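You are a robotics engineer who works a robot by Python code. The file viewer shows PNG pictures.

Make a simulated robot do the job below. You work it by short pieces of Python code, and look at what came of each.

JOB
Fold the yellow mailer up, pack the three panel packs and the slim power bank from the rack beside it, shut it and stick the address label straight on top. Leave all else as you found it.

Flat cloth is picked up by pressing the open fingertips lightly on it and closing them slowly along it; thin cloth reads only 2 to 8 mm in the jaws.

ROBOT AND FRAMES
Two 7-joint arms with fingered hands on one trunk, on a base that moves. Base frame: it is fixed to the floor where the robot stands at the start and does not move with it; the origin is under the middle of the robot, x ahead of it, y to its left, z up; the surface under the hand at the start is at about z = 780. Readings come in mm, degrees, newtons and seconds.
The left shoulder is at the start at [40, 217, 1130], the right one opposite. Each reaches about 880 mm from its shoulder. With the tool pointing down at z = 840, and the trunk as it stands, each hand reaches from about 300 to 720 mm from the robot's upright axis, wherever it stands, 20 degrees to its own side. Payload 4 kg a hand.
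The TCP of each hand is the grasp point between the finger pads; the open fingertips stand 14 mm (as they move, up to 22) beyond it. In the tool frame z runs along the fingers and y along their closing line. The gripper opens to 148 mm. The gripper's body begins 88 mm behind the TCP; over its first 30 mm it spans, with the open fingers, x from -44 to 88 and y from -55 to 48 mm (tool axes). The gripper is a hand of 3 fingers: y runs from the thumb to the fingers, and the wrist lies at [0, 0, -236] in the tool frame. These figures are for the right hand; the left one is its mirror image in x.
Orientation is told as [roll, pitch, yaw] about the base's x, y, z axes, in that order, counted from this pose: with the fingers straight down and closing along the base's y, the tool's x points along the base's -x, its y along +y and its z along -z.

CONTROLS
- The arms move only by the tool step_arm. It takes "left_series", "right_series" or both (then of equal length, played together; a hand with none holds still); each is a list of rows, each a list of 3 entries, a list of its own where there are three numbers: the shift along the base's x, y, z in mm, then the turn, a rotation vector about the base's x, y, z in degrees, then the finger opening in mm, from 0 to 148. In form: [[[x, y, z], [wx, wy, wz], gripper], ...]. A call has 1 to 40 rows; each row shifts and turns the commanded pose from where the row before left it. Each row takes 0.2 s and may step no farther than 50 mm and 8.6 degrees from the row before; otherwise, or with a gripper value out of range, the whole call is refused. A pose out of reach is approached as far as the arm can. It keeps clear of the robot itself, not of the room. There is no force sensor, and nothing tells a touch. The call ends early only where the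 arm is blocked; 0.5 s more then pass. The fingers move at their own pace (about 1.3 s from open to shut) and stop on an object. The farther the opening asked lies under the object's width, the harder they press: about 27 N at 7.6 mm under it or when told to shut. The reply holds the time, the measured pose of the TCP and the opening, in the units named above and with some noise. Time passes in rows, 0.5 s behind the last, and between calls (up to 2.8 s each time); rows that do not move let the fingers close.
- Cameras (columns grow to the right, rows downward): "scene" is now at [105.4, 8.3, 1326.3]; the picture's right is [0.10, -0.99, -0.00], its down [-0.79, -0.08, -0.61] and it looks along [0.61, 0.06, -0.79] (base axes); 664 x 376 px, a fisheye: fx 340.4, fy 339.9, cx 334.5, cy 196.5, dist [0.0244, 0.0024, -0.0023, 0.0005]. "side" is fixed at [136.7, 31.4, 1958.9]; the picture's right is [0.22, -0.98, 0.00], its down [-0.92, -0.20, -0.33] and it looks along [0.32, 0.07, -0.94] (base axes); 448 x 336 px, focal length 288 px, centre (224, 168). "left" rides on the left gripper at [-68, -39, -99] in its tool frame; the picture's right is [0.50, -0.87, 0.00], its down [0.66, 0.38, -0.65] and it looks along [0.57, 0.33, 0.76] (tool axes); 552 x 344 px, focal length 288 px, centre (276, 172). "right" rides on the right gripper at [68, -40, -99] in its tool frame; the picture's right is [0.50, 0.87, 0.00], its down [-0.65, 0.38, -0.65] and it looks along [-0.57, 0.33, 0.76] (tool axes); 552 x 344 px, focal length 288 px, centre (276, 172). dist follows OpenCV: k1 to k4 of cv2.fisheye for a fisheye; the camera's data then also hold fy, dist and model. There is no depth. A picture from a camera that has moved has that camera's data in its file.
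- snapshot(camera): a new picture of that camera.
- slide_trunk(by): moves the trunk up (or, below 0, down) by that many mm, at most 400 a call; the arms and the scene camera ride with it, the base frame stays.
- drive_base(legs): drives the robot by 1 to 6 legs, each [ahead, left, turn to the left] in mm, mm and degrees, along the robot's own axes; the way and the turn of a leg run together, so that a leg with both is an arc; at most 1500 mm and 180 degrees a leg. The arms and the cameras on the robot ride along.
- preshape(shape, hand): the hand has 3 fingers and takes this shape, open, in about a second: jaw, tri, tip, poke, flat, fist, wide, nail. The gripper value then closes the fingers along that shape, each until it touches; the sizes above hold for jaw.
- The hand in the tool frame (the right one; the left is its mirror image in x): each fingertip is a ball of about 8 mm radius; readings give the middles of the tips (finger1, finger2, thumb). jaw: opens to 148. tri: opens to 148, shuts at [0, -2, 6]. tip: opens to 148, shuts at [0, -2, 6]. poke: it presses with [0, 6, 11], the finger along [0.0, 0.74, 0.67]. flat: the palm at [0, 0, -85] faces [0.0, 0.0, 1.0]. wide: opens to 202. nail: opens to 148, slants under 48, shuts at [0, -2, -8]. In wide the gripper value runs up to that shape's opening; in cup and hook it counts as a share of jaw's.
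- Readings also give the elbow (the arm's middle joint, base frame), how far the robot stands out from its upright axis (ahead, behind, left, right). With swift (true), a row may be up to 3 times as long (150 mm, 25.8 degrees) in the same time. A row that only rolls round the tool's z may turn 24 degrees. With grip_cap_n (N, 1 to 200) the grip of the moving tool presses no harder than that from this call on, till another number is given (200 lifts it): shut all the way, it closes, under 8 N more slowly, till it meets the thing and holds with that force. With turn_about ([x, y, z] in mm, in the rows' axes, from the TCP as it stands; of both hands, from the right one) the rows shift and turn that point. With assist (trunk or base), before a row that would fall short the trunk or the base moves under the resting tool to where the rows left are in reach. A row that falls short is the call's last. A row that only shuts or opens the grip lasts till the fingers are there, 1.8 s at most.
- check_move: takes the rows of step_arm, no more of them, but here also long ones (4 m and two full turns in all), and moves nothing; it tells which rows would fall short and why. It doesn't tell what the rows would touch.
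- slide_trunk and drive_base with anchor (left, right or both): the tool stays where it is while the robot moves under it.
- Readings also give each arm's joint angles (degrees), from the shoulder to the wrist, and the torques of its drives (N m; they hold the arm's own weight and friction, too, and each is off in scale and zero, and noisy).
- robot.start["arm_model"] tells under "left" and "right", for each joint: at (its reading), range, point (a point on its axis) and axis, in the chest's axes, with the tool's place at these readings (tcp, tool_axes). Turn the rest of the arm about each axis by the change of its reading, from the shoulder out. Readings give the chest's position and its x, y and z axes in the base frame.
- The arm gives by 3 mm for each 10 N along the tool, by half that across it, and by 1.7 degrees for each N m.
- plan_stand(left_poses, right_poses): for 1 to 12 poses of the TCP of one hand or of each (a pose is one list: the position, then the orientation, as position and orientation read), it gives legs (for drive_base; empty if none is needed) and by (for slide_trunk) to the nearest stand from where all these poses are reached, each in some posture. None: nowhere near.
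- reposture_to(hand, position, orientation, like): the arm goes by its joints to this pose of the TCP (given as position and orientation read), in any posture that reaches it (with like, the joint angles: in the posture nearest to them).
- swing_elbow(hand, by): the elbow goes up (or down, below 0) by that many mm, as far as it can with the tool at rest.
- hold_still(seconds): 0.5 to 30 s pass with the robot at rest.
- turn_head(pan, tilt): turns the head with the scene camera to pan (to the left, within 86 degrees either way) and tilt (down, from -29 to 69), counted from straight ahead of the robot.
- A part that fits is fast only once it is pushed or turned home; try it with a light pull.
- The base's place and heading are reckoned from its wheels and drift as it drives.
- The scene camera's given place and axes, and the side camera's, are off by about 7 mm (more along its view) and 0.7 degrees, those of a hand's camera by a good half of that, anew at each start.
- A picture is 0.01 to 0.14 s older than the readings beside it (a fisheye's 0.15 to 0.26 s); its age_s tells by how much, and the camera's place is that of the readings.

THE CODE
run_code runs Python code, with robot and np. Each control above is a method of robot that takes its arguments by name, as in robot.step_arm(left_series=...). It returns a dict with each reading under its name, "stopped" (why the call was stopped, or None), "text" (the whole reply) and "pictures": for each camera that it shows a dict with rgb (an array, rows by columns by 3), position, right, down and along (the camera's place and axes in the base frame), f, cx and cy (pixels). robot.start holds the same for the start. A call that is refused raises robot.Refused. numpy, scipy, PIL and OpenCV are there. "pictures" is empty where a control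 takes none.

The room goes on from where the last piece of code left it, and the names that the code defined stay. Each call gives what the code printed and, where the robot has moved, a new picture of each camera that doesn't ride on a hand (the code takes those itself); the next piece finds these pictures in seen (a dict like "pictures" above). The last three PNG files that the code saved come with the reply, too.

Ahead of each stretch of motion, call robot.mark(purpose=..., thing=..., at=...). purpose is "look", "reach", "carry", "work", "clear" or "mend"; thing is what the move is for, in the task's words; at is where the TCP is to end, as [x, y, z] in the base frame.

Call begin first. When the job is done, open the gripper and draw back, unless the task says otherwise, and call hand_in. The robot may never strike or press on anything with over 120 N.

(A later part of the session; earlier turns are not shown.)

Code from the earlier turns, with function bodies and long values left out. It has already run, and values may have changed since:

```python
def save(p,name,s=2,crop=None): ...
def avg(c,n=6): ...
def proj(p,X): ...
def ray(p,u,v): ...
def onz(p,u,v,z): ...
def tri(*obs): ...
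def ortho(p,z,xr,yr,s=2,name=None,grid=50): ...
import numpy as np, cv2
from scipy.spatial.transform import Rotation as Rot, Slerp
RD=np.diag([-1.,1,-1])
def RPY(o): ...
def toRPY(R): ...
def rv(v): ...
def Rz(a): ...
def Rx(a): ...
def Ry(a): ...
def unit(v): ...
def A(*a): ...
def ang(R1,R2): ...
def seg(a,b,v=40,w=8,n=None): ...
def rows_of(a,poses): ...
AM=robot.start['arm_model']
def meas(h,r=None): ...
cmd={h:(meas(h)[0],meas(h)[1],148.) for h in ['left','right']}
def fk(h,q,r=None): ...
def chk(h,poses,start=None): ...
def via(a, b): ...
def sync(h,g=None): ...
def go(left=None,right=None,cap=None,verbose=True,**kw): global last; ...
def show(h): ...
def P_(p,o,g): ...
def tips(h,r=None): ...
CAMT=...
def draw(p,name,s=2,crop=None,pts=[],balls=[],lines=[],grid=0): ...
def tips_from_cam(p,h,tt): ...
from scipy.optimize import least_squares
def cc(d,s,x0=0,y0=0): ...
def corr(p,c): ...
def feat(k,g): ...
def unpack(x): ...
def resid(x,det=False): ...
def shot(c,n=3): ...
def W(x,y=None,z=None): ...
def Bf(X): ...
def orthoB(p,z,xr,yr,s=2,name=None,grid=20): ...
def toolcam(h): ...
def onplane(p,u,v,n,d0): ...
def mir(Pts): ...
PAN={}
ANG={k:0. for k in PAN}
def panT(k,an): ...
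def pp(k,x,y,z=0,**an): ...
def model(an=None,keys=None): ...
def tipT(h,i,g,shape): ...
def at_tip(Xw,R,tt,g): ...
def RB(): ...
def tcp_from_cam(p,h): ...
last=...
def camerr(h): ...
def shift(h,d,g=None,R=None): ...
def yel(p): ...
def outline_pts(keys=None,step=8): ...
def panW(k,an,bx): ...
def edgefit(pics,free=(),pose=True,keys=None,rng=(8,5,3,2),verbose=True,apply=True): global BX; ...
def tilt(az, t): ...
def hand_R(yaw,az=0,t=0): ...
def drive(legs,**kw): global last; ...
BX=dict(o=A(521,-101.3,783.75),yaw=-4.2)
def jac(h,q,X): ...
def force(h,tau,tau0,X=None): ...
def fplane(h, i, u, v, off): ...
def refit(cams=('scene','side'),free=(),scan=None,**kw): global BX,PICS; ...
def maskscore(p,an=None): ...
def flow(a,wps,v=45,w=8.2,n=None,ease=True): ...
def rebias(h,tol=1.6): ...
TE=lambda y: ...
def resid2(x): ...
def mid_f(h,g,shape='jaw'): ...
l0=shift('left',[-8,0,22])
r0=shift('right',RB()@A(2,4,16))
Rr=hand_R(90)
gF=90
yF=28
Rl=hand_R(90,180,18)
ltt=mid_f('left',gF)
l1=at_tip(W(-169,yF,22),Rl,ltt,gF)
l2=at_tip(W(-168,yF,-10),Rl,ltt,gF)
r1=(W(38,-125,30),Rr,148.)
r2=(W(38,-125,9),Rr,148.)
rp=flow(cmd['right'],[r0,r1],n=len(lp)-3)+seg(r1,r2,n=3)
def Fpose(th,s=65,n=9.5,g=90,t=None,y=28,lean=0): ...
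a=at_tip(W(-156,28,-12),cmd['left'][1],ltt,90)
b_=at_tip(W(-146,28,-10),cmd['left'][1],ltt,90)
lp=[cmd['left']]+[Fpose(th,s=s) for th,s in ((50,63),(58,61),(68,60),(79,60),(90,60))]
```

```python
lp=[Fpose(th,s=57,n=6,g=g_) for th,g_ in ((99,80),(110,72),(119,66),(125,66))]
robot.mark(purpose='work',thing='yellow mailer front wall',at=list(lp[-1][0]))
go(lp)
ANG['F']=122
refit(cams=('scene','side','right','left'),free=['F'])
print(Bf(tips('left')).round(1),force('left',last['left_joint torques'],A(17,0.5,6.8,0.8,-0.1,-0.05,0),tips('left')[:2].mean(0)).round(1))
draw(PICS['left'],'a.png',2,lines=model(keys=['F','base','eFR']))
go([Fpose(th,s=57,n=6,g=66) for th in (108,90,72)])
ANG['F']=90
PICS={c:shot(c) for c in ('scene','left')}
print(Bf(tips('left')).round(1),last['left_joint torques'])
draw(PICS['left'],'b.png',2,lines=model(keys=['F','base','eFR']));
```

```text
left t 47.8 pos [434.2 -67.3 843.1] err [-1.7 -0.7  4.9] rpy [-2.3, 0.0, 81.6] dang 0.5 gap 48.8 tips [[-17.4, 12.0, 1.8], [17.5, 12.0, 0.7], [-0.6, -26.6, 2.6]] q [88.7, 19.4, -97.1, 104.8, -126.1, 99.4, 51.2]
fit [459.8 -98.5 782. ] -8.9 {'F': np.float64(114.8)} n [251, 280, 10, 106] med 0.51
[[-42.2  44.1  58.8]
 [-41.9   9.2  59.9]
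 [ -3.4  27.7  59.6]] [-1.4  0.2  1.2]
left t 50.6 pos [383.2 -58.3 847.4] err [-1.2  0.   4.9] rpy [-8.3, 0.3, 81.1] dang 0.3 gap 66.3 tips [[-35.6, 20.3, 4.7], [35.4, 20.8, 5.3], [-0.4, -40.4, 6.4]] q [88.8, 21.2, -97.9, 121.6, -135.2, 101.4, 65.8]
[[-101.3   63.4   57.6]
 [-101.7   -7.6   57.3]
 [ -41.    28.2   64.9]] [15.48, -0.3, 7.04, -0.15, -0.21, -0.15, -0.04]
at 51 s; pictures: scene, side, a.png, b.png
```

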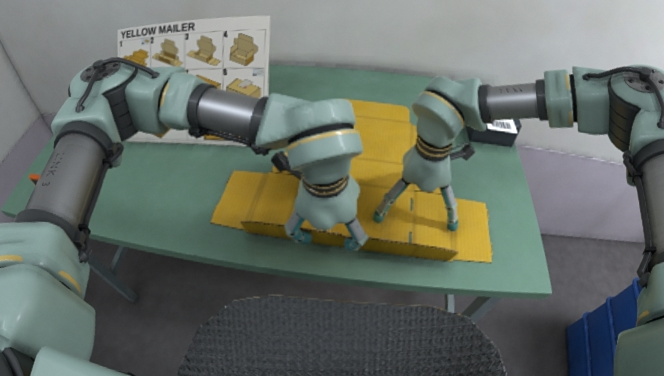

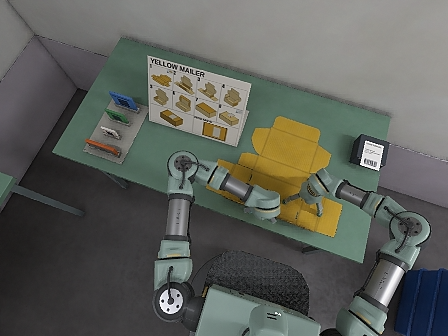

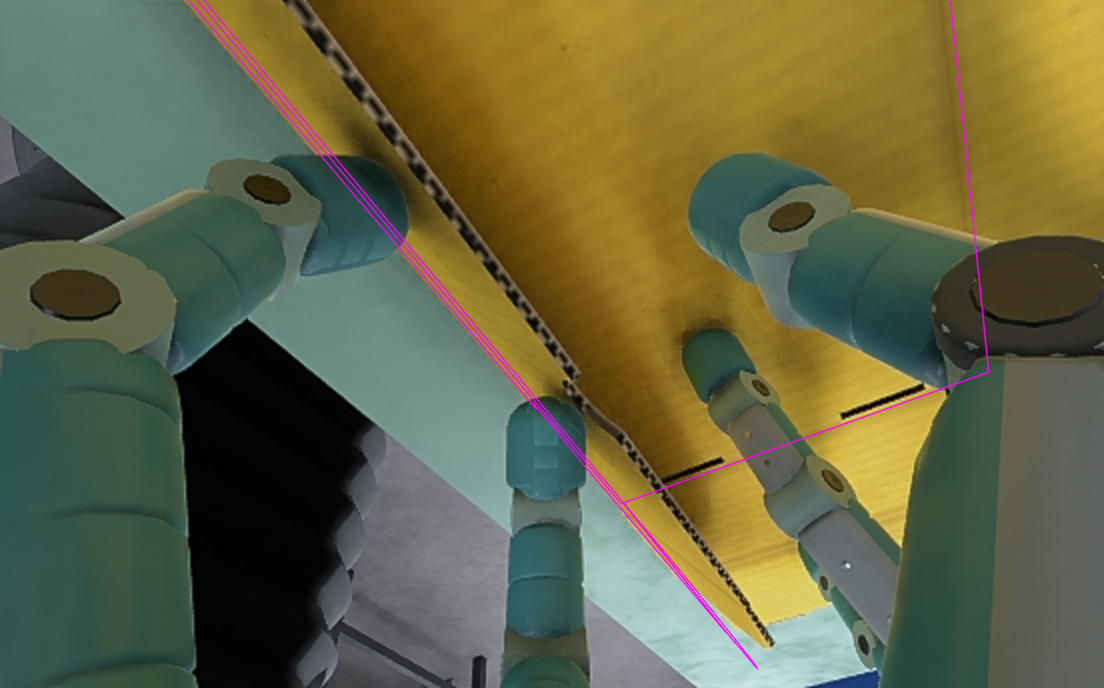

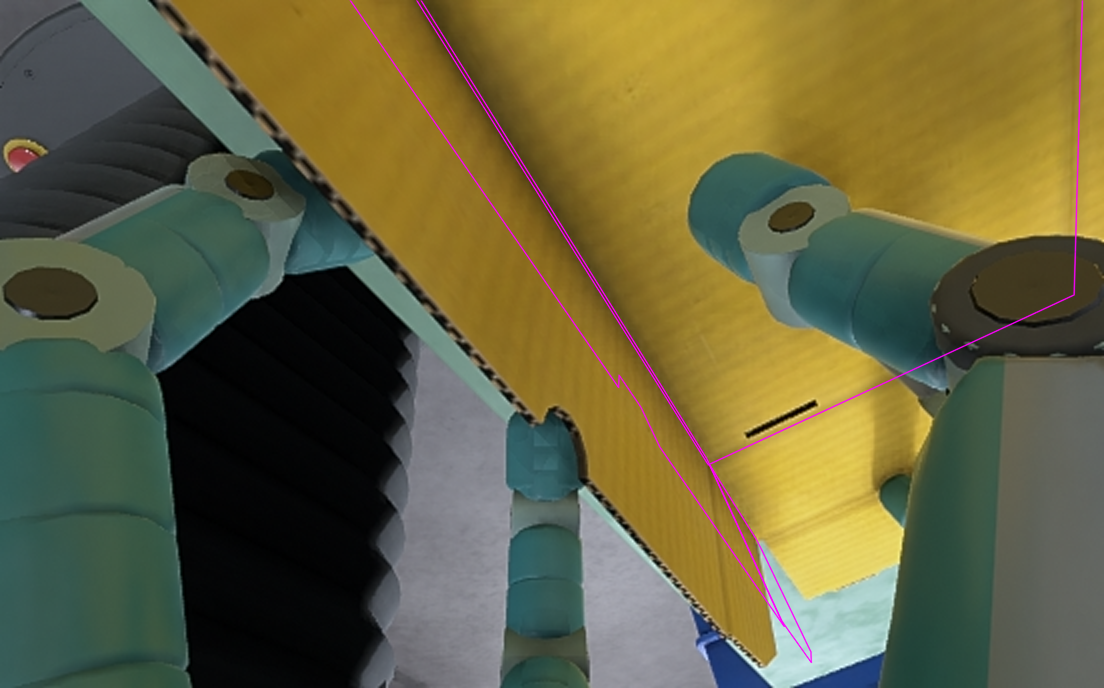

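```python
def ptfit(obs,free=(),pose=False,apply=True,verbose=True):
    """obs: (pic, panel, (x,y), (u,v))"""
    global BX
    def st(x):
        b2=dict(BX); a2=dict(ANG)
        if pose: b2['o']=BX['o']+A(x[0],x[1],0); b2['yaw']=BX['yaw']+x[2]
        for i,k in enumerate(free): a2[k]=ANG[k]+x[3+i]
        return b2,a2
    def f(x):
        b2,a2=st(x); e=[]
        for p,k,q,uv in obs:
            R,t=panW(k,a2,b2); e+=list(proj(p,R@A(q[0],q[1],-0.8)+t)-uv)
        return np.r_[e,x*0.003]
    so=least_squares(f,np.zeros(3+len(free)),loss='soft_l1'); b2,a2=st(so.x)
    if verbose: print('ptfit',b2['o'].round(1),round(b2['yaw'],2),{k:round(a2[k],1) for k in free},'res',np.round(so.fun[:-len(so.x)],1))
    if apply: BX=b2; ANG.update(a2)
pl=PICS['left']
ptfit([(pl,'F',(-152,11),(535/2,422/2)),(pl,'F',(-152,-11),(585/2,485/2)),(pl,'eFR',(-148.5,-163),(765/2,665/2))],free=['F'])
go([Fpose(th,s=57,n=6,g=66) for th in (60,50)])
PICS={c:shot(c) for c in ('scene','left')}
draw(PICS['left'],'b.png',2,lines=model(keys=['F','base','eFR']))
ANG['F']=65; edgefit([PICS['left']],free=['F'],pose=False,keys=['F','eFR'],rng=(16,8,4,2)); print(last['left_joint torques'])
```

```text
ptfit [459.8 -98.5 782. ] -8.9 {'F': np.float64(75.6)} res [ 0.8 -0.5 -0.7 -5.  -0.9  4.2]
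left t 51.6 pos [365.5 -56.  835.3] err [-0.7 -0.5  4.3] rpy [-11.3, 0.4, 81.3] dang 0.4 gap 66.2 tips [[-36.4, 19.9, 6.4], [36.1, 21.2, 5.7], [-0.4, -40.4, 6.4]] q [87.8, 20.6, -100.1, 127.2, -141.5, 102.6, 72.0]
fit [459.8 -98.5 782. ] -8.9 {'F': np.float64(62.8)} n [33] med 0.64
[15.24, -0.35, 6.29, 0.35, -0.25, 0.04, 0.03]
at 52 s; pictures: scene, side, b.png
```

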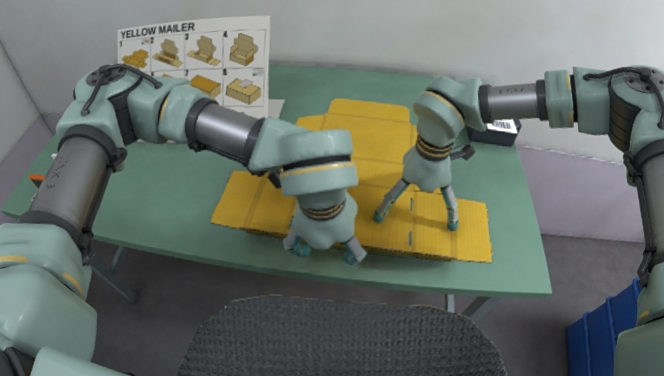

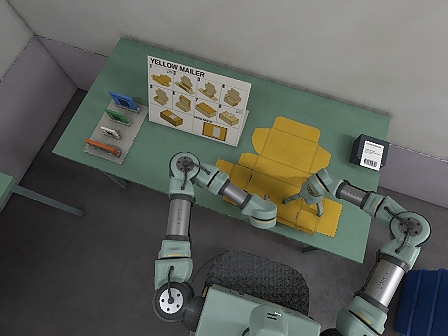

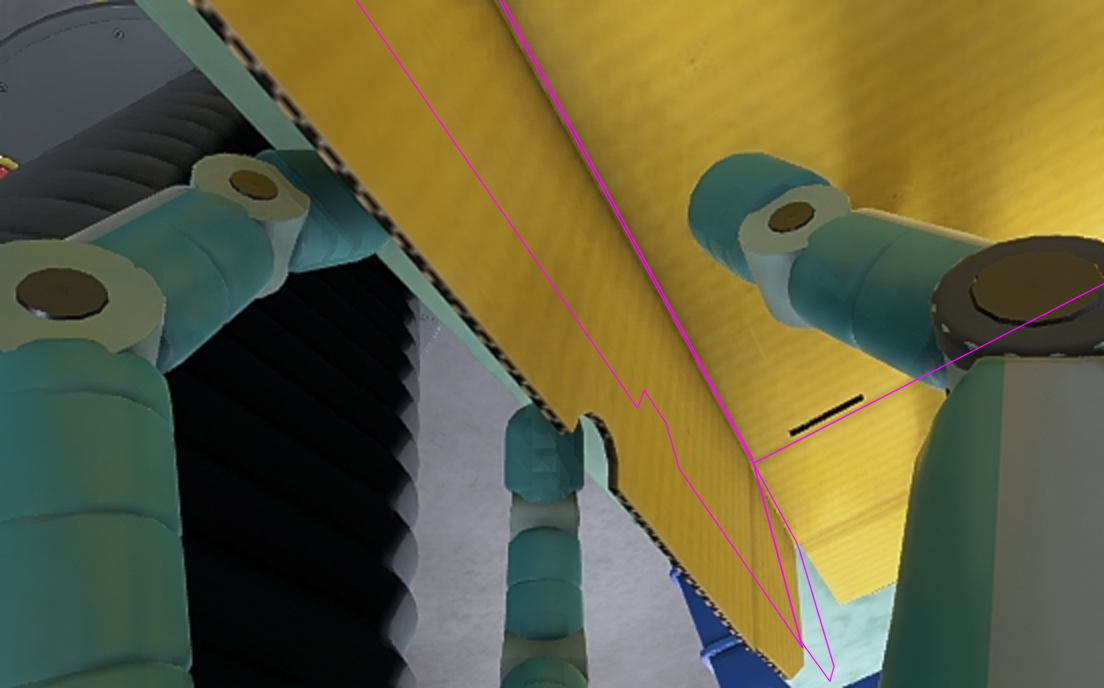

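```python
r0=shift('right',RB()@A(3,0,16)); r1=(W(64,-125,18),hand_R(90),148.); r2=(W(64,-125,3),hand_R(90),148.)
rp=[r0,r1,r2]
lp=[cmd['left'],Fpose(58,s=57,n=6,g=66),Fpose(62,s=57,n=6,g=66)]+[Fpose(th,s=55,n=6,g=66) for th in (80,100,120,138,152,162)]
lp=[(p[0]-A(0,0,3)*min(1,i/5),p[1],p[2]) for i,p in enumerate(lp)]
robot.mark(purpose='work',thing='yellow mailer front wall',at=list(lp[-1][0]))
go(lp,rp)
ANG['F']=160
refit(cams=('scene','side','right','left'),keys=[k for k in PAN if k not in('F','eFL','eFR')])
print(Bf(tips('left')).round(1),last['left_joint torques'],force('left',last['left_joint torques'],A(17,0.3,6.8,0.8,-0.1,-0.05,0),tips('left')[:2].mean(0)).round(1))
draw(PICS['left'],'a.png',2,lines=model(keys=['F','base','eFR']));draw(PICS['right'],'b.png',2,lines=model(keys=['F','base','eFR']));
```

```text
left t 54.0 pos [453.2 -70.9 824.6] err [-5. -1. 17.] rpy [-0.5, 0.0, 81.1] dang 1.5 gap 70.1 tips [[-37.2, 26.9, 4.9], [35.5, 26.8, 4.7], [-0.4, -40.4, 6.4]] q [86.9, 17.4, -98.1, 97.0, -124.2, 97.7, 45.7]
right t 54.0 pos [ 504.  -229.4  795.6] err [ 0.3  2.5 10.6] rpy [0.0, -0.1, 80.6] dang 0.5 gap 147.9 tips [[71.0, 40.9, 6.3], [-71.9, 42.0, 5.5], [-0.2, -82.6, 5.4]] q [96.8, 20.7, -120.9, 84.9, -100.5, 73.6, 44.6]
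fit [ 461.3 -100.6  782. ] -8.92 {} n [181, 212, 18, 28] med 0.47
[[-39.5  65.3  37.5]
 [-39.3  -7.4  37.7]
 [ 27.9  28.5  36.6]] [11.0, 0.85, 0.49, -4.37, -3.8, -2.5, 0.05] [-14.    0.6  25.9]
at 54 s; pictures: scene, side, a.png, b.png
```

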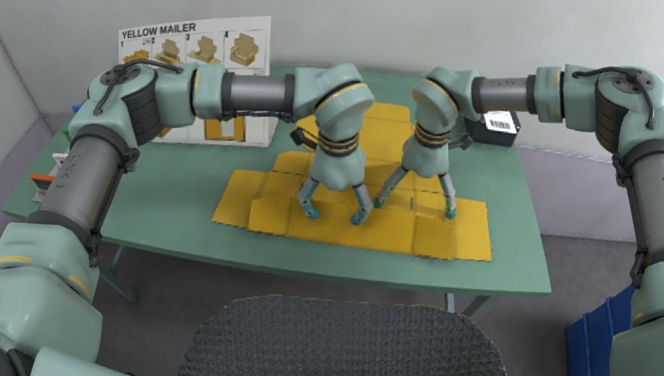

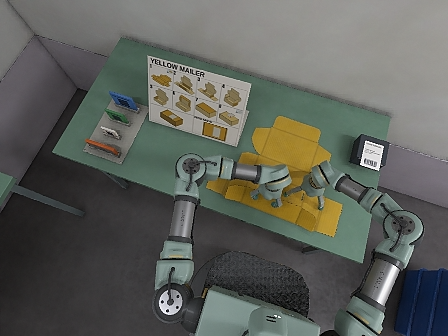

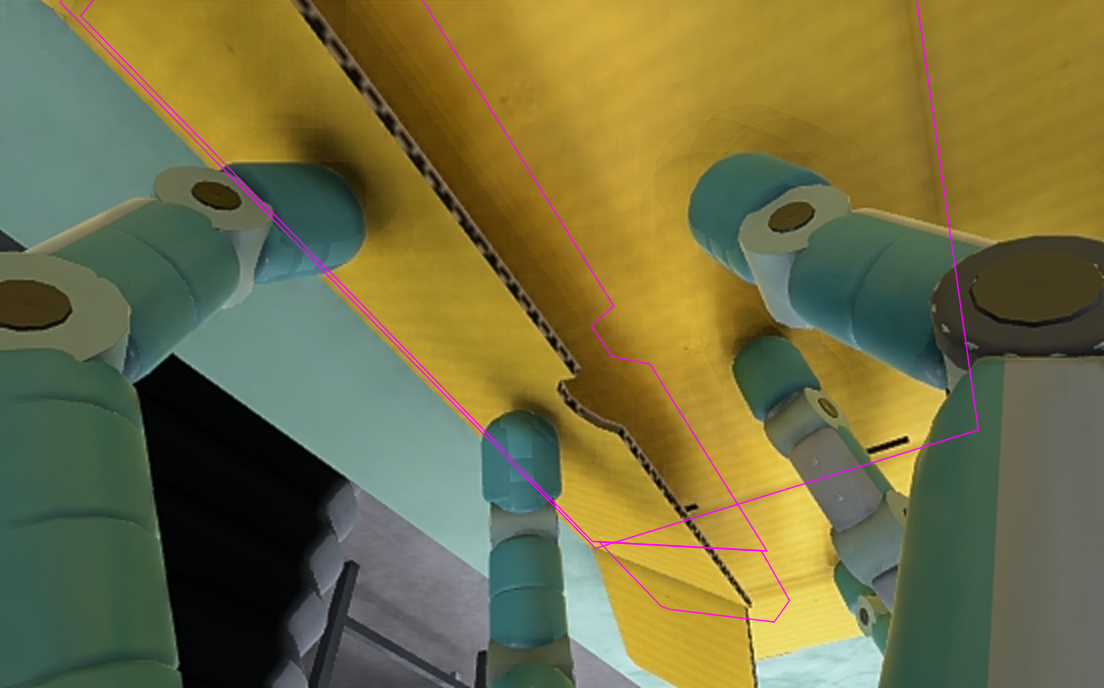

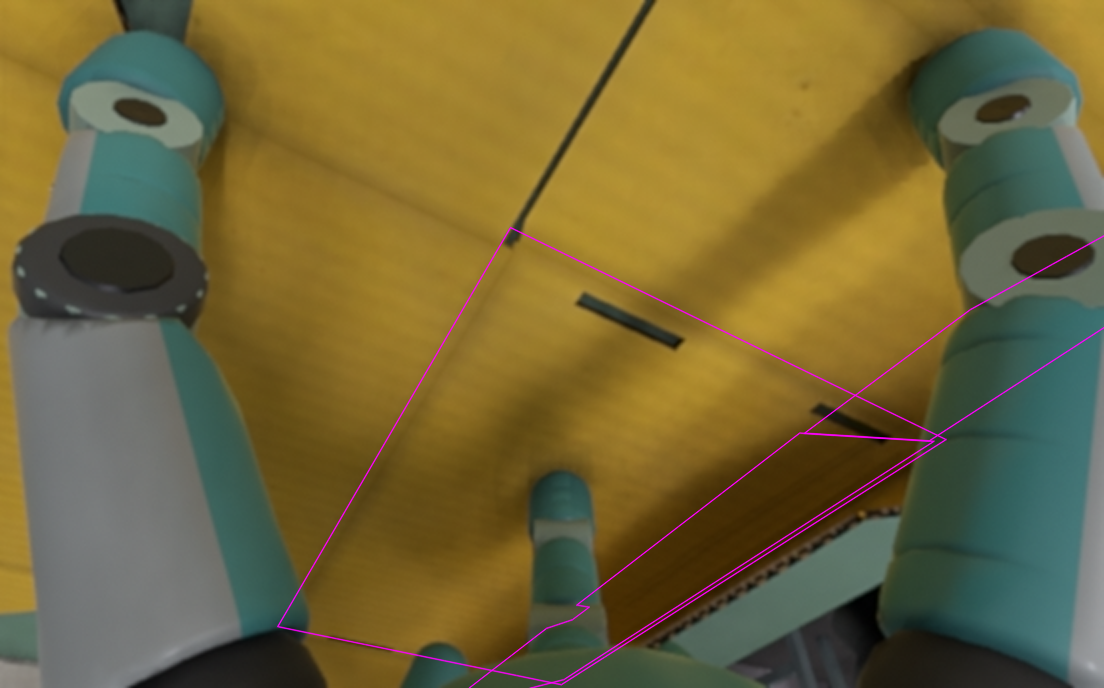

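```python
pl=PICS['left']; ANG['F']=140
ptfit([(pl,'F',(-152,11),(576/2,373/2)),(pl,'F',(-152,-11),(622/2,432/2)),(pl,'F',(-152,-118),(750/2,605/2)),(pl,'eFR',(-82,-189),(635/2,660/2))],free=['F','eFR'])
draw(pl,'a.png',2,lines=model(keys=['F','base','eFR']))
lp=[Fpose(th,s=55,n=6,g=66) for th in (145,128,110,92,75,60)]
robot.mark(purpose='work',thing='yellow mailer front wall',at=list(lp[-1][0]))
go(lp)
PICS={c:shot(c) for c in ('scene','left')}
ANG['F']=80;ANG['eFR']=0
edgefit([PICS['left']],free=['F'],pose=False,keys=['F','eFR'],rng=(20,10,4,2)); print(last['left_joint torques'])
draw(PICS['left'],'b.png',2,lines=model(keys=['F','base','eFR']));
```

```text
ptfit [ 461.3 -100.6  782. ] -8.92 {'F': np.float64(144.1), 'eFR': np.float64(-22.0)} res [ 2.5  0.9  0.6 -0.1  2.4  2.1  0.9  0.5]
left t 55.8 pos [375.6 -60.  840.5] err [-0.8 -1.1  5.2] rpy [-10.1, 0.4, 81.1] dang 0.4 gap 66.2 tips [[-33.9, 20.3, 6.1], [36.3, 20.6, 6.0], [-0.4, -40.4, 6.4]] q [88.4, 20.6, -99.3, 124.3, -138.6, 101.5, 69.4]
fit [ 461.3 -100.6  782. ] -8.92 {'F': np.float64(74.6)} n [19] med 0.42
[15.19, -0.04, 6.63, 0.09, -0.07, 0.01, -0.02]
at 56 s; pictures: scene, side, a.png, b.png
```

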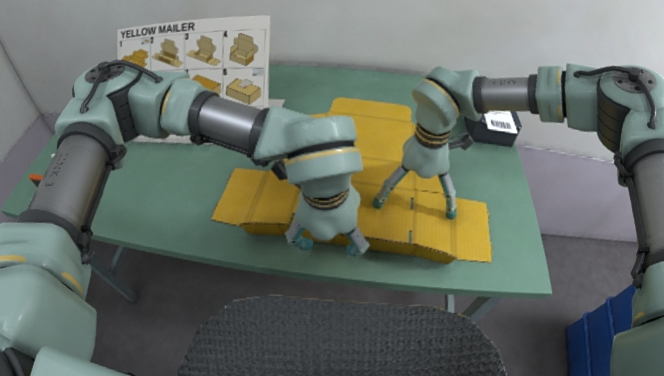

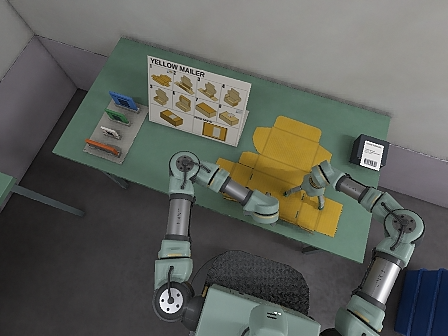

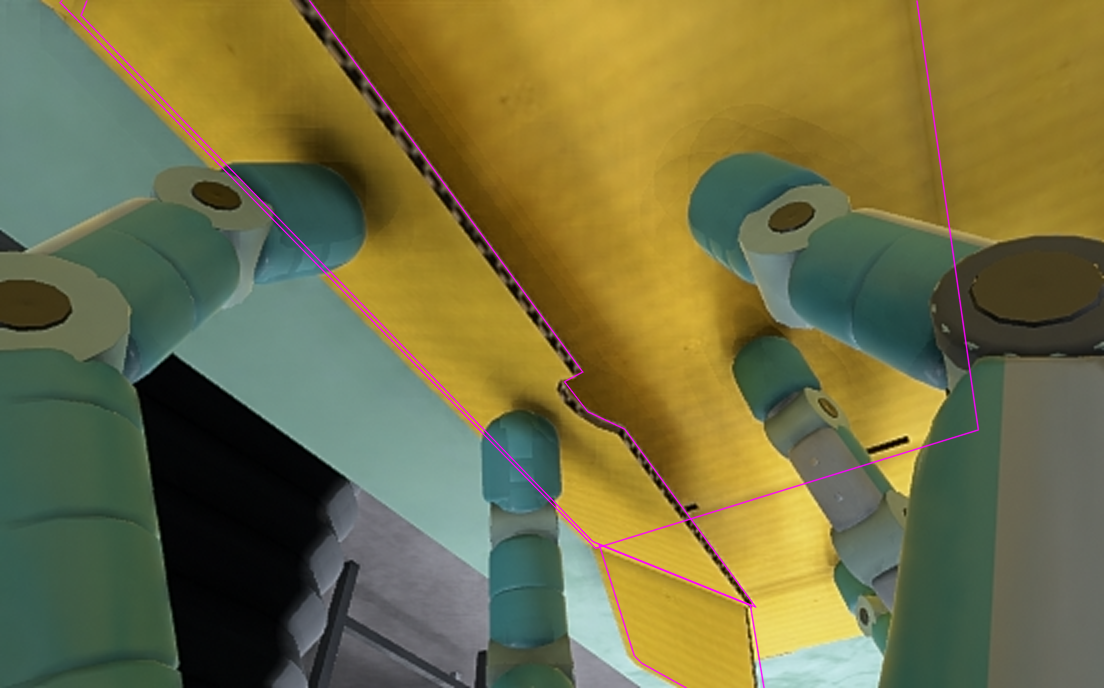

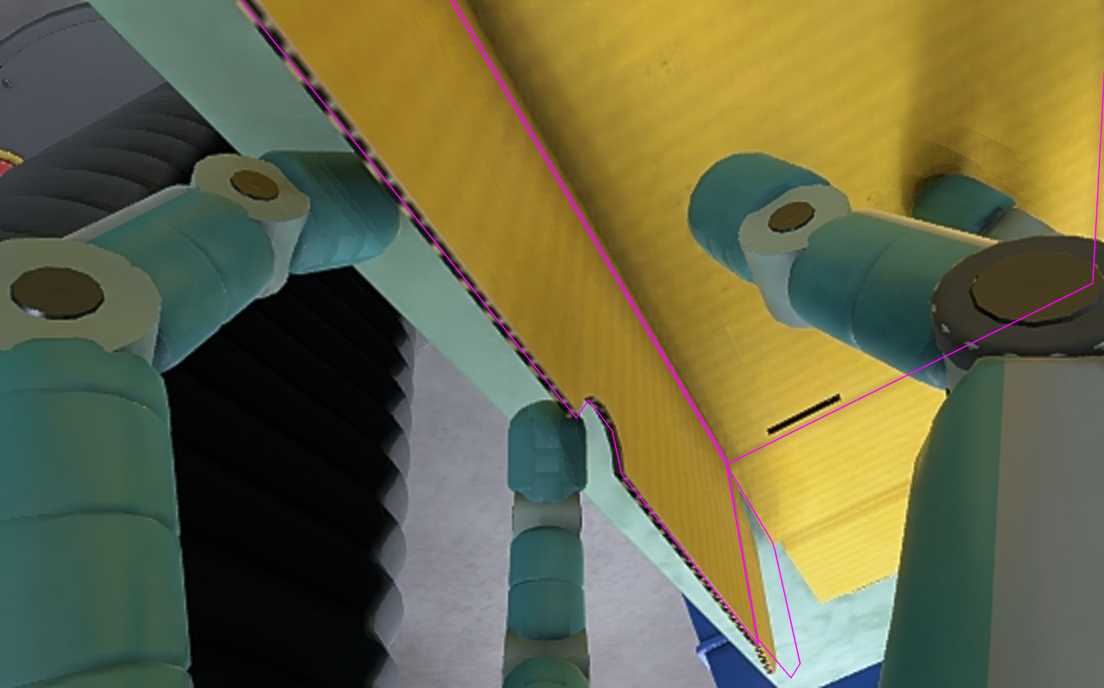

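```python
refit(cams=('scene','side','right','left'),free=['F','eFL','eFR'],rng=(10,6,4,2))
draw(PICS['scene'],'a.png',5,crop=(200,160,510,290),lines=model(keys=['eFL','eFR']))
draw(PICS['right'],'b.png',2,lines=model(keys=['F','base','eFR']));
```

```text
fit [ 463.1 -100.3  782. ] -9.41 {'F': np.float64(73.2), 'eFL': np.float64(-6.2), 'eFR': np.float64(-6.3)} n [223, 220, 14, 49] med 0.52
at 56 s; pictures: a.png, b.png
```

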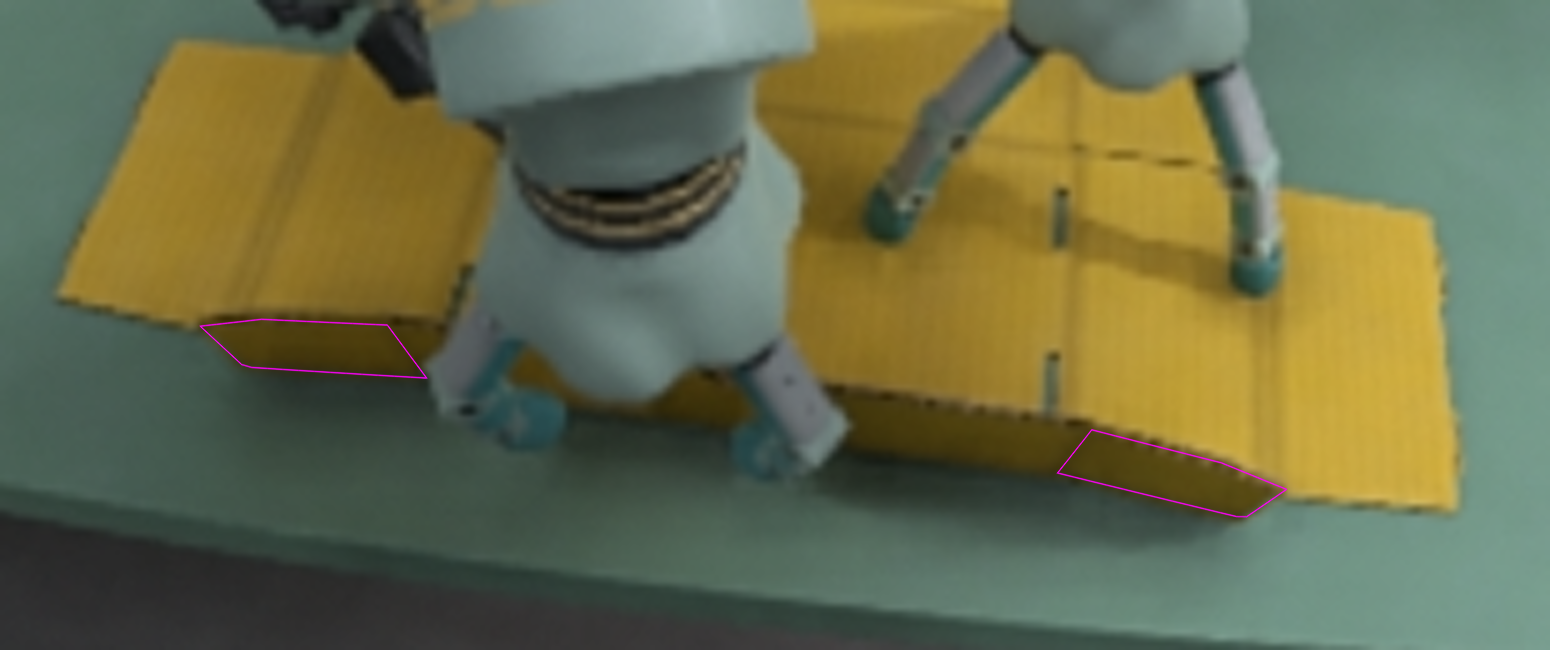

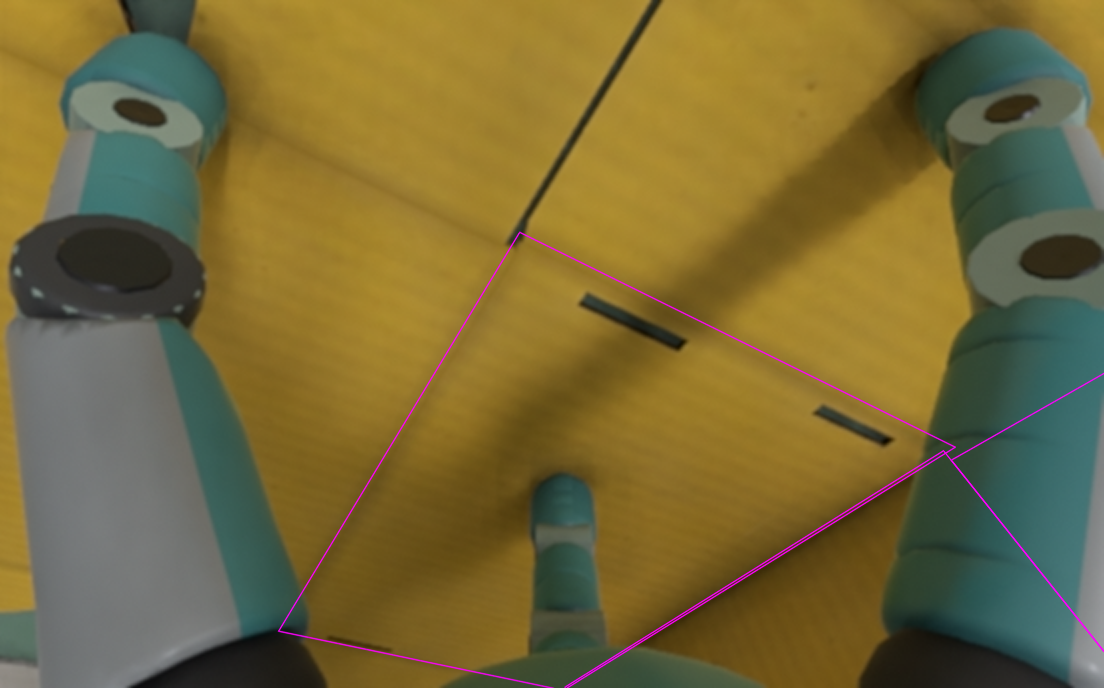

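```python
def ik(h,pose,q0,base=A(0,0,0),it=None):
    lo,hi=np.array(AM[h]['range']).T
    def f(q):
        p,R,pts=fk(h,q); return np.r_[p+base-pose[0],5*Rot.from_matrix(R@pose[1].T).as_rotvec(degrees=True),0.02*(q-q0)]
    so=least_squares(f,np.clip(q0,lo+2.1,hi-2.1),bounds=(lo+2,hi-2))
    p,R,pts=fk(h,so.x); return so.x,np.linalg.norm(so.fun[:6]),pts+base
def iktrack(h,poses,base=A(0,0,0),q=None,every=1):
    q=np.array(last[h+'_joint angles'] if q is None else q,float); out=[]
    for p in poses: q,e,pts=ik(h,p,q,base); out.append((q,e,pts))
    return out
def RfromZY(z,y):
    z=unit(z); y=unit(np.asarray(y)-z*(np.asarray(y)@z)); return np.array([np.cross(y,z),y,z]).T
def fork(th,ytip=-90,s=81,n=-9,up=13,extra=0):
    # right hand, axis along +Y of the box, rolled with the back wall; thumb is the prong on the inner side
    c,sn=np.cos(np.radians(th)),np.sin(np.radians(th))
    u=A(c,0,sn); m=A(sn,0,-c)                      # along the wall, outer normal
    tipmid=A(77,ytip,-1)+s*u+n*m
    R=Rx(-up)@Ry(-th-extra)@RfromZY([0,1,0],[0,0,-1])
    return (W(tipmid-R@A(0,0,23)),RB()@R,148.)
p=fork(0); print(Bf(p[0]+p[1]@CAMT['right'][0]).round(0),Bf(p[0]).round(0),toRPY(p[1]).round(0))
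for base in [A(0,0,0),A(0,0,-100),A(50,-4,0),A(50,-4,-80)]:
    ps=seg(cmd['right'],fork(0,-205),n=6)+[fork(t) for t in (0,30,60,90,125)]
    o=iktrack('right',ps,base); print(base,[round(e,1) for q,e,_ in o]); print(o[5][0].round(0),o[6][0].round(0),o[-1][0].round(0),o[6][2][3].round(0))
```

```text
[ 229. -200.   74.] [ 158. -112.   13.] [-77.   0. 171.]
[0. 0. 0.] [np.float64(0.0), np.float64(0.0), np.float64(0.0), np.float64(0.0), np.float64(0.0), np.float64(24.8), np.float64(6.0), np.float64(0.0), np.float64(0.0), np.float64(43.3), np.float64(96.9)]
[  62.   26.  -70.   11.  -66.  113. -153.] [  62.   16.  -66.   11.  -65.  103. -145.] [  48.   53.  -66.  114.  -90.   30. -170.] [ 315. -386.  971.]
[   0.    0. -100.] [np.float64(0.0), np.float64(0.0), np.float64(0.0), np.float64(0.0), np.float64(0.0), np.float64(0.1), np.float64(0.0), np.float64(0.0), np.float64(0.0), np.float64(10.7), np.float64(74.7)]
[  70.   32.  -77.   22.  -60.  113. -143.] [  66.   31.  -71.   45.  -53.   84. -120.] [  45.   51.  -46.  116.  -90.   48. -170.] [ 290. -473.  905.]
[50. -4.  0.] [np.float64(0.0), np.float64(0.0), np.float64(0.0), np.float64(0.0), np.float64(0.0), np.float64(0.1), np.float64(0.0), np.float64(0.0), np.float64(0.0), np.float64(29.6), np.float64(84.3)]
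[  57.   36.  -72.   31.  -57.  104. -146.] [  54.   33.  -68.   50.  -53.   79. -127.] [  45.   57.  -68.  121.  -90.   26. -170.] [ 303. -484.  947.]
[ 50.  -4. -80.] [np.float64(0.0), np.float64(0.0), np.float64(0.0), np.float64(0.0), np.float64(0.0), np.float64(0.0), np.float64(0.0), np.float64(0.0), np.float64(0.0), np.float64(0.9), np.float64(66.3)]
[  61.   46.  -72.   52.  -52.   93. -130.] [  60.   40.  -71.   65.  -49.   72. -114.] [  40.   55.  -46.  123.  -90.   44. -170.] [ 296. -522.  908.]
at 56 s; pictures: none, as the robot has not moved
```

```python
def fork2(th,ytip=-90):
    roll=np.interp(th,[0,30,60,90,125],[0,25,45,65,88]); up=np.interp(th,[0,90],[13,20])
    c,sn=np.cos(np.radians(th)),np.sin(np.radians(th)); u=A(c,0,sn); m=A(sn,0,-c)
    R=Rx(-up)@Ry(-roll)@RfromZY([0,1,0],[0,0,-1])
    prong=A(-33,19,14)       # the outer prong nearer the crease (tool frame)
    X=A(77,ytip-9,-1)+52*u+10*m
    return (W(X-R@prong),RB()@R,148.)
p=fork2(0); print([Bf(p[0]+p[1]@v).round(0) for v in (A(-33,19,14),A(33,19,14),A(0,-38,14))])
def trip(t,xf=-108,y=-35):
    R=hand_R(90,180,t); return at_tip(W(xf,y,6),R,mid_f('left',148),148)
for base in [A(30,-2,-100),A(50,-4,-80),A(50,-4,-120),A(40,-3,-150)]:
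    ps=seg(cmd['right'],fork2(0,-205),n=6)+[fork2(t) for t in (0,30,60,90,125)]
    o=iktrack('right',ps,base); print(base,[float(round(e,1)) for q,e,_ in o]); print(o[5][0].round(0),o[-1][0].round(0),o[-1][2][3].round(0))
    ps=[(W(-92,-75,60),hand_R(90),0),(W(-80,-75,130),RB()@Rx(-10)@Rz(90)@RD,0),trip(0),trip(12),trip(25)]
    o=iktrack('left',ps,base); print('  L',[float(round(e,1)) for q,e,_ in o],o[1][0].round(0),o[-1][0].round(0),o[-1][2][5].round(0))
```

```text
[array([129., -99., -11.]), array([195., -99., -11.]), array([162., -86.,  45.])]
[  30.   -2. -100.] [0.0, 0.0, 0.0, 0.0, 0.0, 0.0, 0.0, 0.0, 0.0, 0.0, 0.0]
[  65.   42.  -73.   44.  -54.   98. -131.] [  59.   54.  -61.  104.  -67.   56. -162.] [ 219. -582.  918.]
  L [0.0, 0.0, 0.0, 0.0, 0.0] [  98.   10.  -77.  109. -114.  110.   60.] [  97.    7.  -97.  130. -148.  113.   81.] [ 287. -107. 1025.]
[ 50.  -4. -80.] [0.0, 0.0, 0.0, 0.0, 0.0, 0.0, 0.0, 0.0, 0.0, 0.0, 0.0]
[  61.   45.  -72.   50.  -52.   93. -130.] [  55.   56.  -61.  108.  -67.   53. -162.] [ 224. -591.  930.]
  L [0.0, 0.0, 0.0, 0.0, 0.0] [  96.    9.  -78.  114. -116.  109.   65.] [  95.    5. -100.  133. -151.  114.   86.] [ 287. -107. 1025.]
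[  50.   -4. -120.] [0.0, 0.0, 0.0, 0.0, 0.0, 0.0, 0.0, 0.0, 0.0, 0.0, 0.0]
[  65.   48.  -72.   56.  -51.   90. -124.] [  61.   57.  -62.  110.  -66.   53. -157.] [ 229. -595.  913.]
  L [0.0, 0.0, 0.0, 0.0, 0.0] [ 100.    9.  -75.  111. -113.  112.   63.] [ 100.    6.  -95.  133. -145.  115.   84.] [ 287. -107. 1025.]
[  40.   -3. -150.] [0.0, 0.0, 0.0, 0.0, 0.0, 0.0, 0.0, 0.0, 0.0, 0.0, 0.0]
[  69.   47.  -73.   56.  -51.   91. -122.] [  66.   56.  -62.  108.  -66.   56. -155.] [ 230. -592.  898.]
  L [0.0, 0.0, 0.0, 0.0, 0.0] [ 103.    9.  -74.  107. -110.  114.   59.] [ 103.    7.  -91.  131. -140.  115.   80.] [ 287. -107. 1025.]
at 56 s; pictures: none, as the robot has not moved
```

```python
ANG['F']=74
def Fpinch(y,s=56,th=None,g=0,t=None,roll=0):
    th=ANG['F'] if th is None else th
    c,sn=np.cos(np.radians(th)),np.sin(np.radians(th))
    R=RB()@Rx(roll)@tilt(180,(90-th)*0.7 if t is None else t)@Rz(90)@RD
    return at_tip(W(-77-s*c,y,-1+s*sn),R,A(0,-3,6),g)
pre=fork2(0,-215); pre=(pre[0]+A(0,0,70),pre[1],148.)
r0=shift('right',RB()@A(0,-5,35))
rmid=seg(r0,pre,n=2)[0]; rmid=(W(105,-215,95),rmid[1],148.)
rp=flow(cmd['right'],[r0,rmid])
l1=Fpinch(-72,g=44); l1=(l1[0]-A(0,0,3),l1[1],l1[2])
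lp=[cmd['left']]*2+flow(cmd['left'],[l1],n=len(rp)-3)
robot.mark(purpose='reach',thing='yellow mailer back wall',at=list(pre[0]))
print(chk('right',rp)[:60],len(rp))
go(lp,rp)
last=robot.preshape(shape='flat',hand='right')
drive([[40,0,0]],anchor='both')
last=robot.slide_trunk(by=-100,anchor='both'); print(last['stopped'],last['chest position']); show('left');show('right')
refit(cams=('scene','side','left'),free=['F'])
draw(shot('right'),'a.png',2,balls=tips('right'));draw(PICS['left'],'b.png',2,lines=model(keys=['F','base','eFR']));
```

```text
every row is in reach
right fingertips at the last pose, as  8
left t 58.7 pos [ 356.  -155.5  842.4] err [-0.1  0.1  5.3] rpy [-11.2, 0.3, 81.0] dang 0.5 gap 43.5 tips [[-26.2, 13.7, 6.2], [25.4, 15.1, 6.1], [0.6, -30.1, 5.5]] q [87.8, 4.5, -98.1, 115.2, -139.5, 104.6, 74.5]
right t 58.7 pos [ 530.8 -331.6  875.7] err [-0.8 -2.  -1.3] rpy [-38.6, -16.5, 125.7] dang 0.2 gap 147.9 tips [[70.7, 40.9, 5.9], [-70.1, 41.0, 5.9], [-0.1, -82.3, 6.1]] q [90.9, 56.6, -104.7, 97.0, -82.3, 44.0, -17.1]
base [-22.3, -71.1, -4.1] -> [17.1, -74.0, -4.3] None
left t 61.2 pos [ 354.9 -155.3  843.4] err [-1.2  0.3  6.3] rpy [-11.3, 0.2, 81.0] dang 0.5 gap 43.5 tips [[-26.2, 13.7, 6.2], [25.4, 15.1, 6.1], [0.6, -30.1, 5.5]] q [87.3, 2.4, -98.5, 121.7, -141.8, 107.7, 81.4]
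right t 61.2 pos [ 531.  -331.2  876.2] err [-0.6 -1.6 -0.8] rpy [-38.6, -16.5, 125.7] dang 0.2 gap 0.0 tips [[12.3, 13.8, 15.0], [-14.6, 7.9, 15.4], [-0.2, 34.0, -11.0]] q [92.9, 61.3, -108.1, 106.5, -87.7, 40.8, -9.0]
None [21.6, -74.0, 1031.1]
left t 63.4 pos [ 355.3 -155.2  843.5] err [-0.8  0.4  6.4] rpy [-11.2, 0.3, 81.0] dang 0.5 gap 43.5 tips [[-26.2, 13.7, 6.2], [25.4, 15.1, 6.1], [0.6, -30.1, 5.5]] q [97.3, 2.9, -87.7, 121.9, -130.3, 113.5, 76.9]
right t 63.4 pos [ 531.5 -331.4  876.4] err [-0.1 -1.8 -0.6] rpy [-38.6, -16.5, 125.7] dang 0.2 gap 0.0 tips [[12.3, 13.8, 15.0], [-14.6, 7.9, 15.4], [-0.2, 34.0, -11.0]] q [104.3, 62.3, -104.8, 107.9, -85.2, 54.0, -9.8]
fit [ 463.  -100.7  782. ] -9.26 {'F': np.float64(72.4)} n [176, 218, 48] med 0.52
at 63 s; pictures: scene, side, a.png, b.png
```

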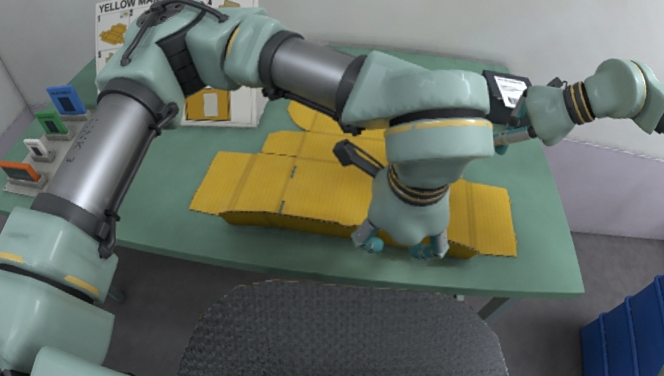

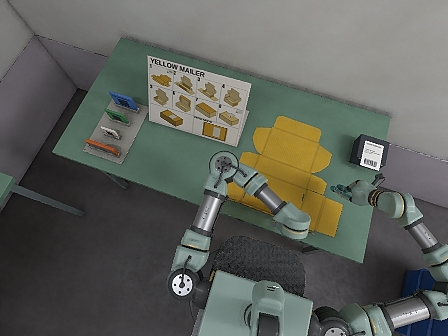

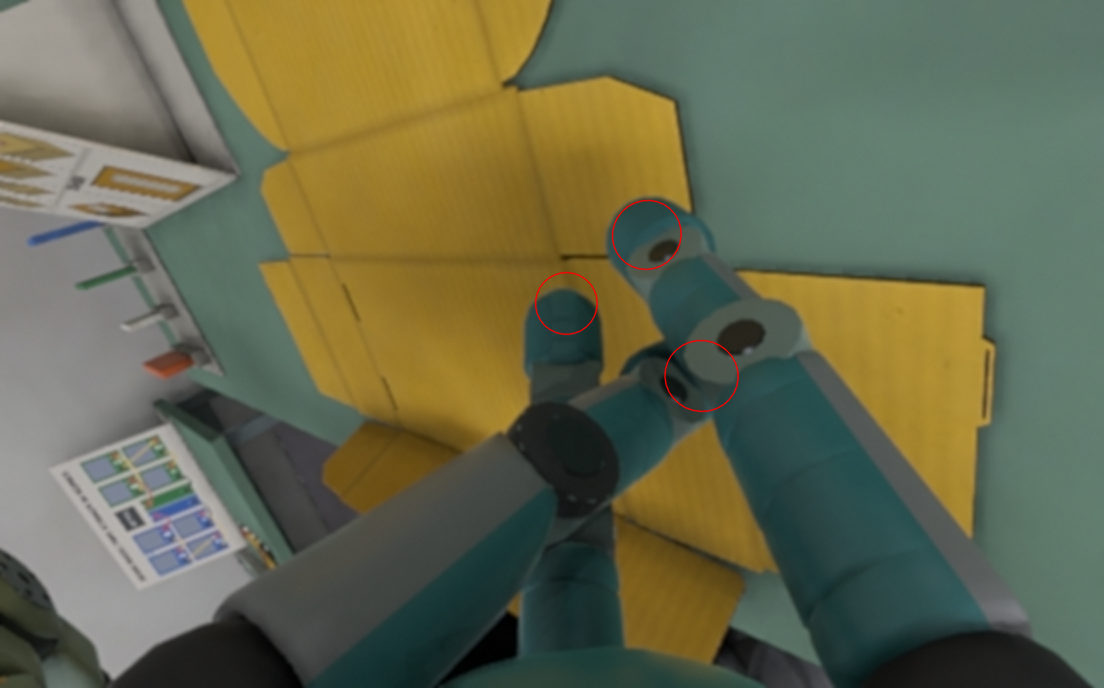

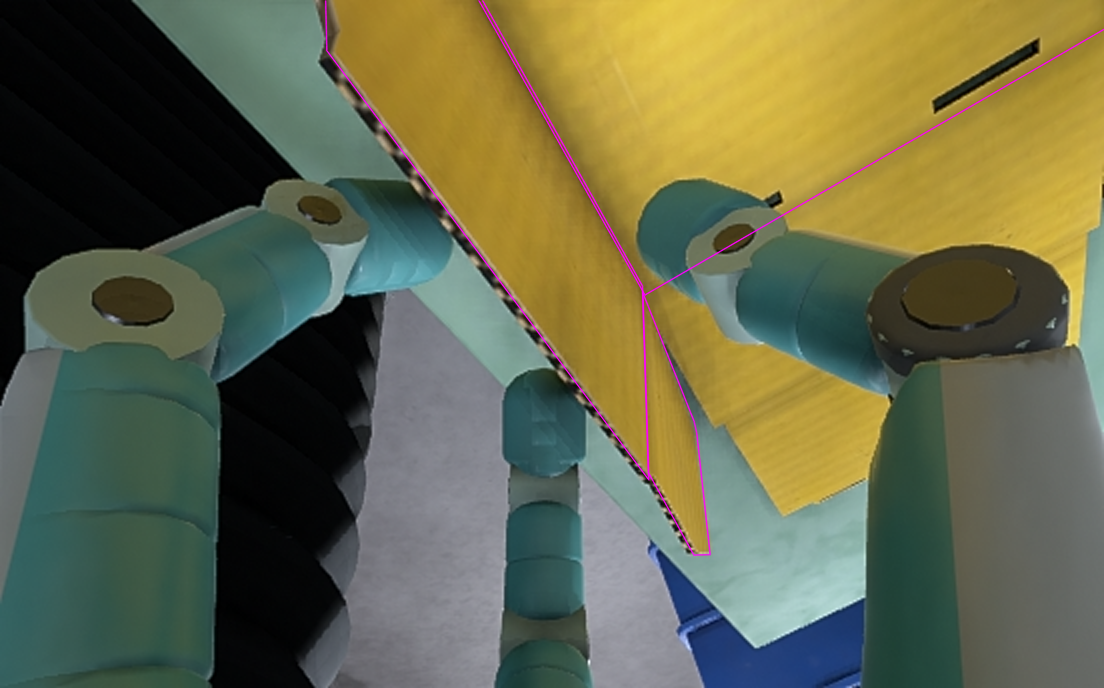

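```python
cmd['left']=(cmd['left'][0]+A(-0.5,0,5.5),cmd['left'][1],cmd['left'][2])
last=robot.preshape(shape='jaw',hand='right')
def fork3(X,roll,up,g=100):
    R=RB()@Rx(-up)@Ry(-roll+60)@RfromZY([0,1,0],[0,0,-1])
    return at_tip(W(X),R,tipT('right',0,g,'jaw'),g)
p=fork3(A(138,-212,14),0,7); print([Bf(p[0]+p[1]@v).round(0) for v in [tipT('right',i,100,'jaw') for i in range(3)]+[CAMT['right'][0],A(0,0,-236)]])
pa=fork3(A(150,-225,45),0,12)
rp=flow(cmd['right'],[pa,p])
ANG['F']=73
l1=Fpinch(-72,s=55,g=24); l2=Fpinch(-72,s=55,g=0)
print(len(rp),chk('right',rp)[:100])
robot.mark(purpose='reach',thing='yellow mailer back wall',at=list(p[0]))
go([l1]+[l2]*(len(rp)-1),rp)
refit(cams=('scene','side','left'),free=['F'])
draw(shot('right'),'a.png',2,lines=model());draw(PICS['left'],'b.png',2,lines=model(keys=['F','base','eFR']));
```

```text
[array([ 138., -212.,   14.]), array([  87., -201.,  101.]), array([ 189., -201.,  101.]), array([ 208., -314.,   43.]), array([ 138., -445.,  102.])]
7 every row is in reach
right fingertips at the last pose, as now bent (base frame): [[566.0, -334.0, 
left t 67.2 pos [ 355.6 -156.6  837.6] err [ 0.1 -0.5 -1.2] rpy [-12.1, 0.4, 81.0] dang 0.5 gap 2.6 tips [[-5.3, 5.0, 5.2], [5.0, 5.6, 4.8], [0.3, -8.4, 4.8]] q [97.0, 2.7, -88.4, 122.7, -131.6, 113.3, 77.9]
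right t 67.2 pos [ 566.2 -330.7  854.2] err [ 0.9  0.5 -0.6] rpy [-76.1, -59.6, 158.5] dang 0.4 gap 97.4 tips [[49.7, 28.4, 6.5], [-50.3, 28.8, 6.4], [-0.4, -57.4, 5.7]] q [70.1, 52.4, -82.8, 66.7, -34.1, 82.1, -64.5]
fit [462.8 -99.7 782. ] -9.46 {'F': np.float64(70.0)} n [177, 194, 44] med 0.52
at 67 s; pictures: scene, side, a.png, b.png
```

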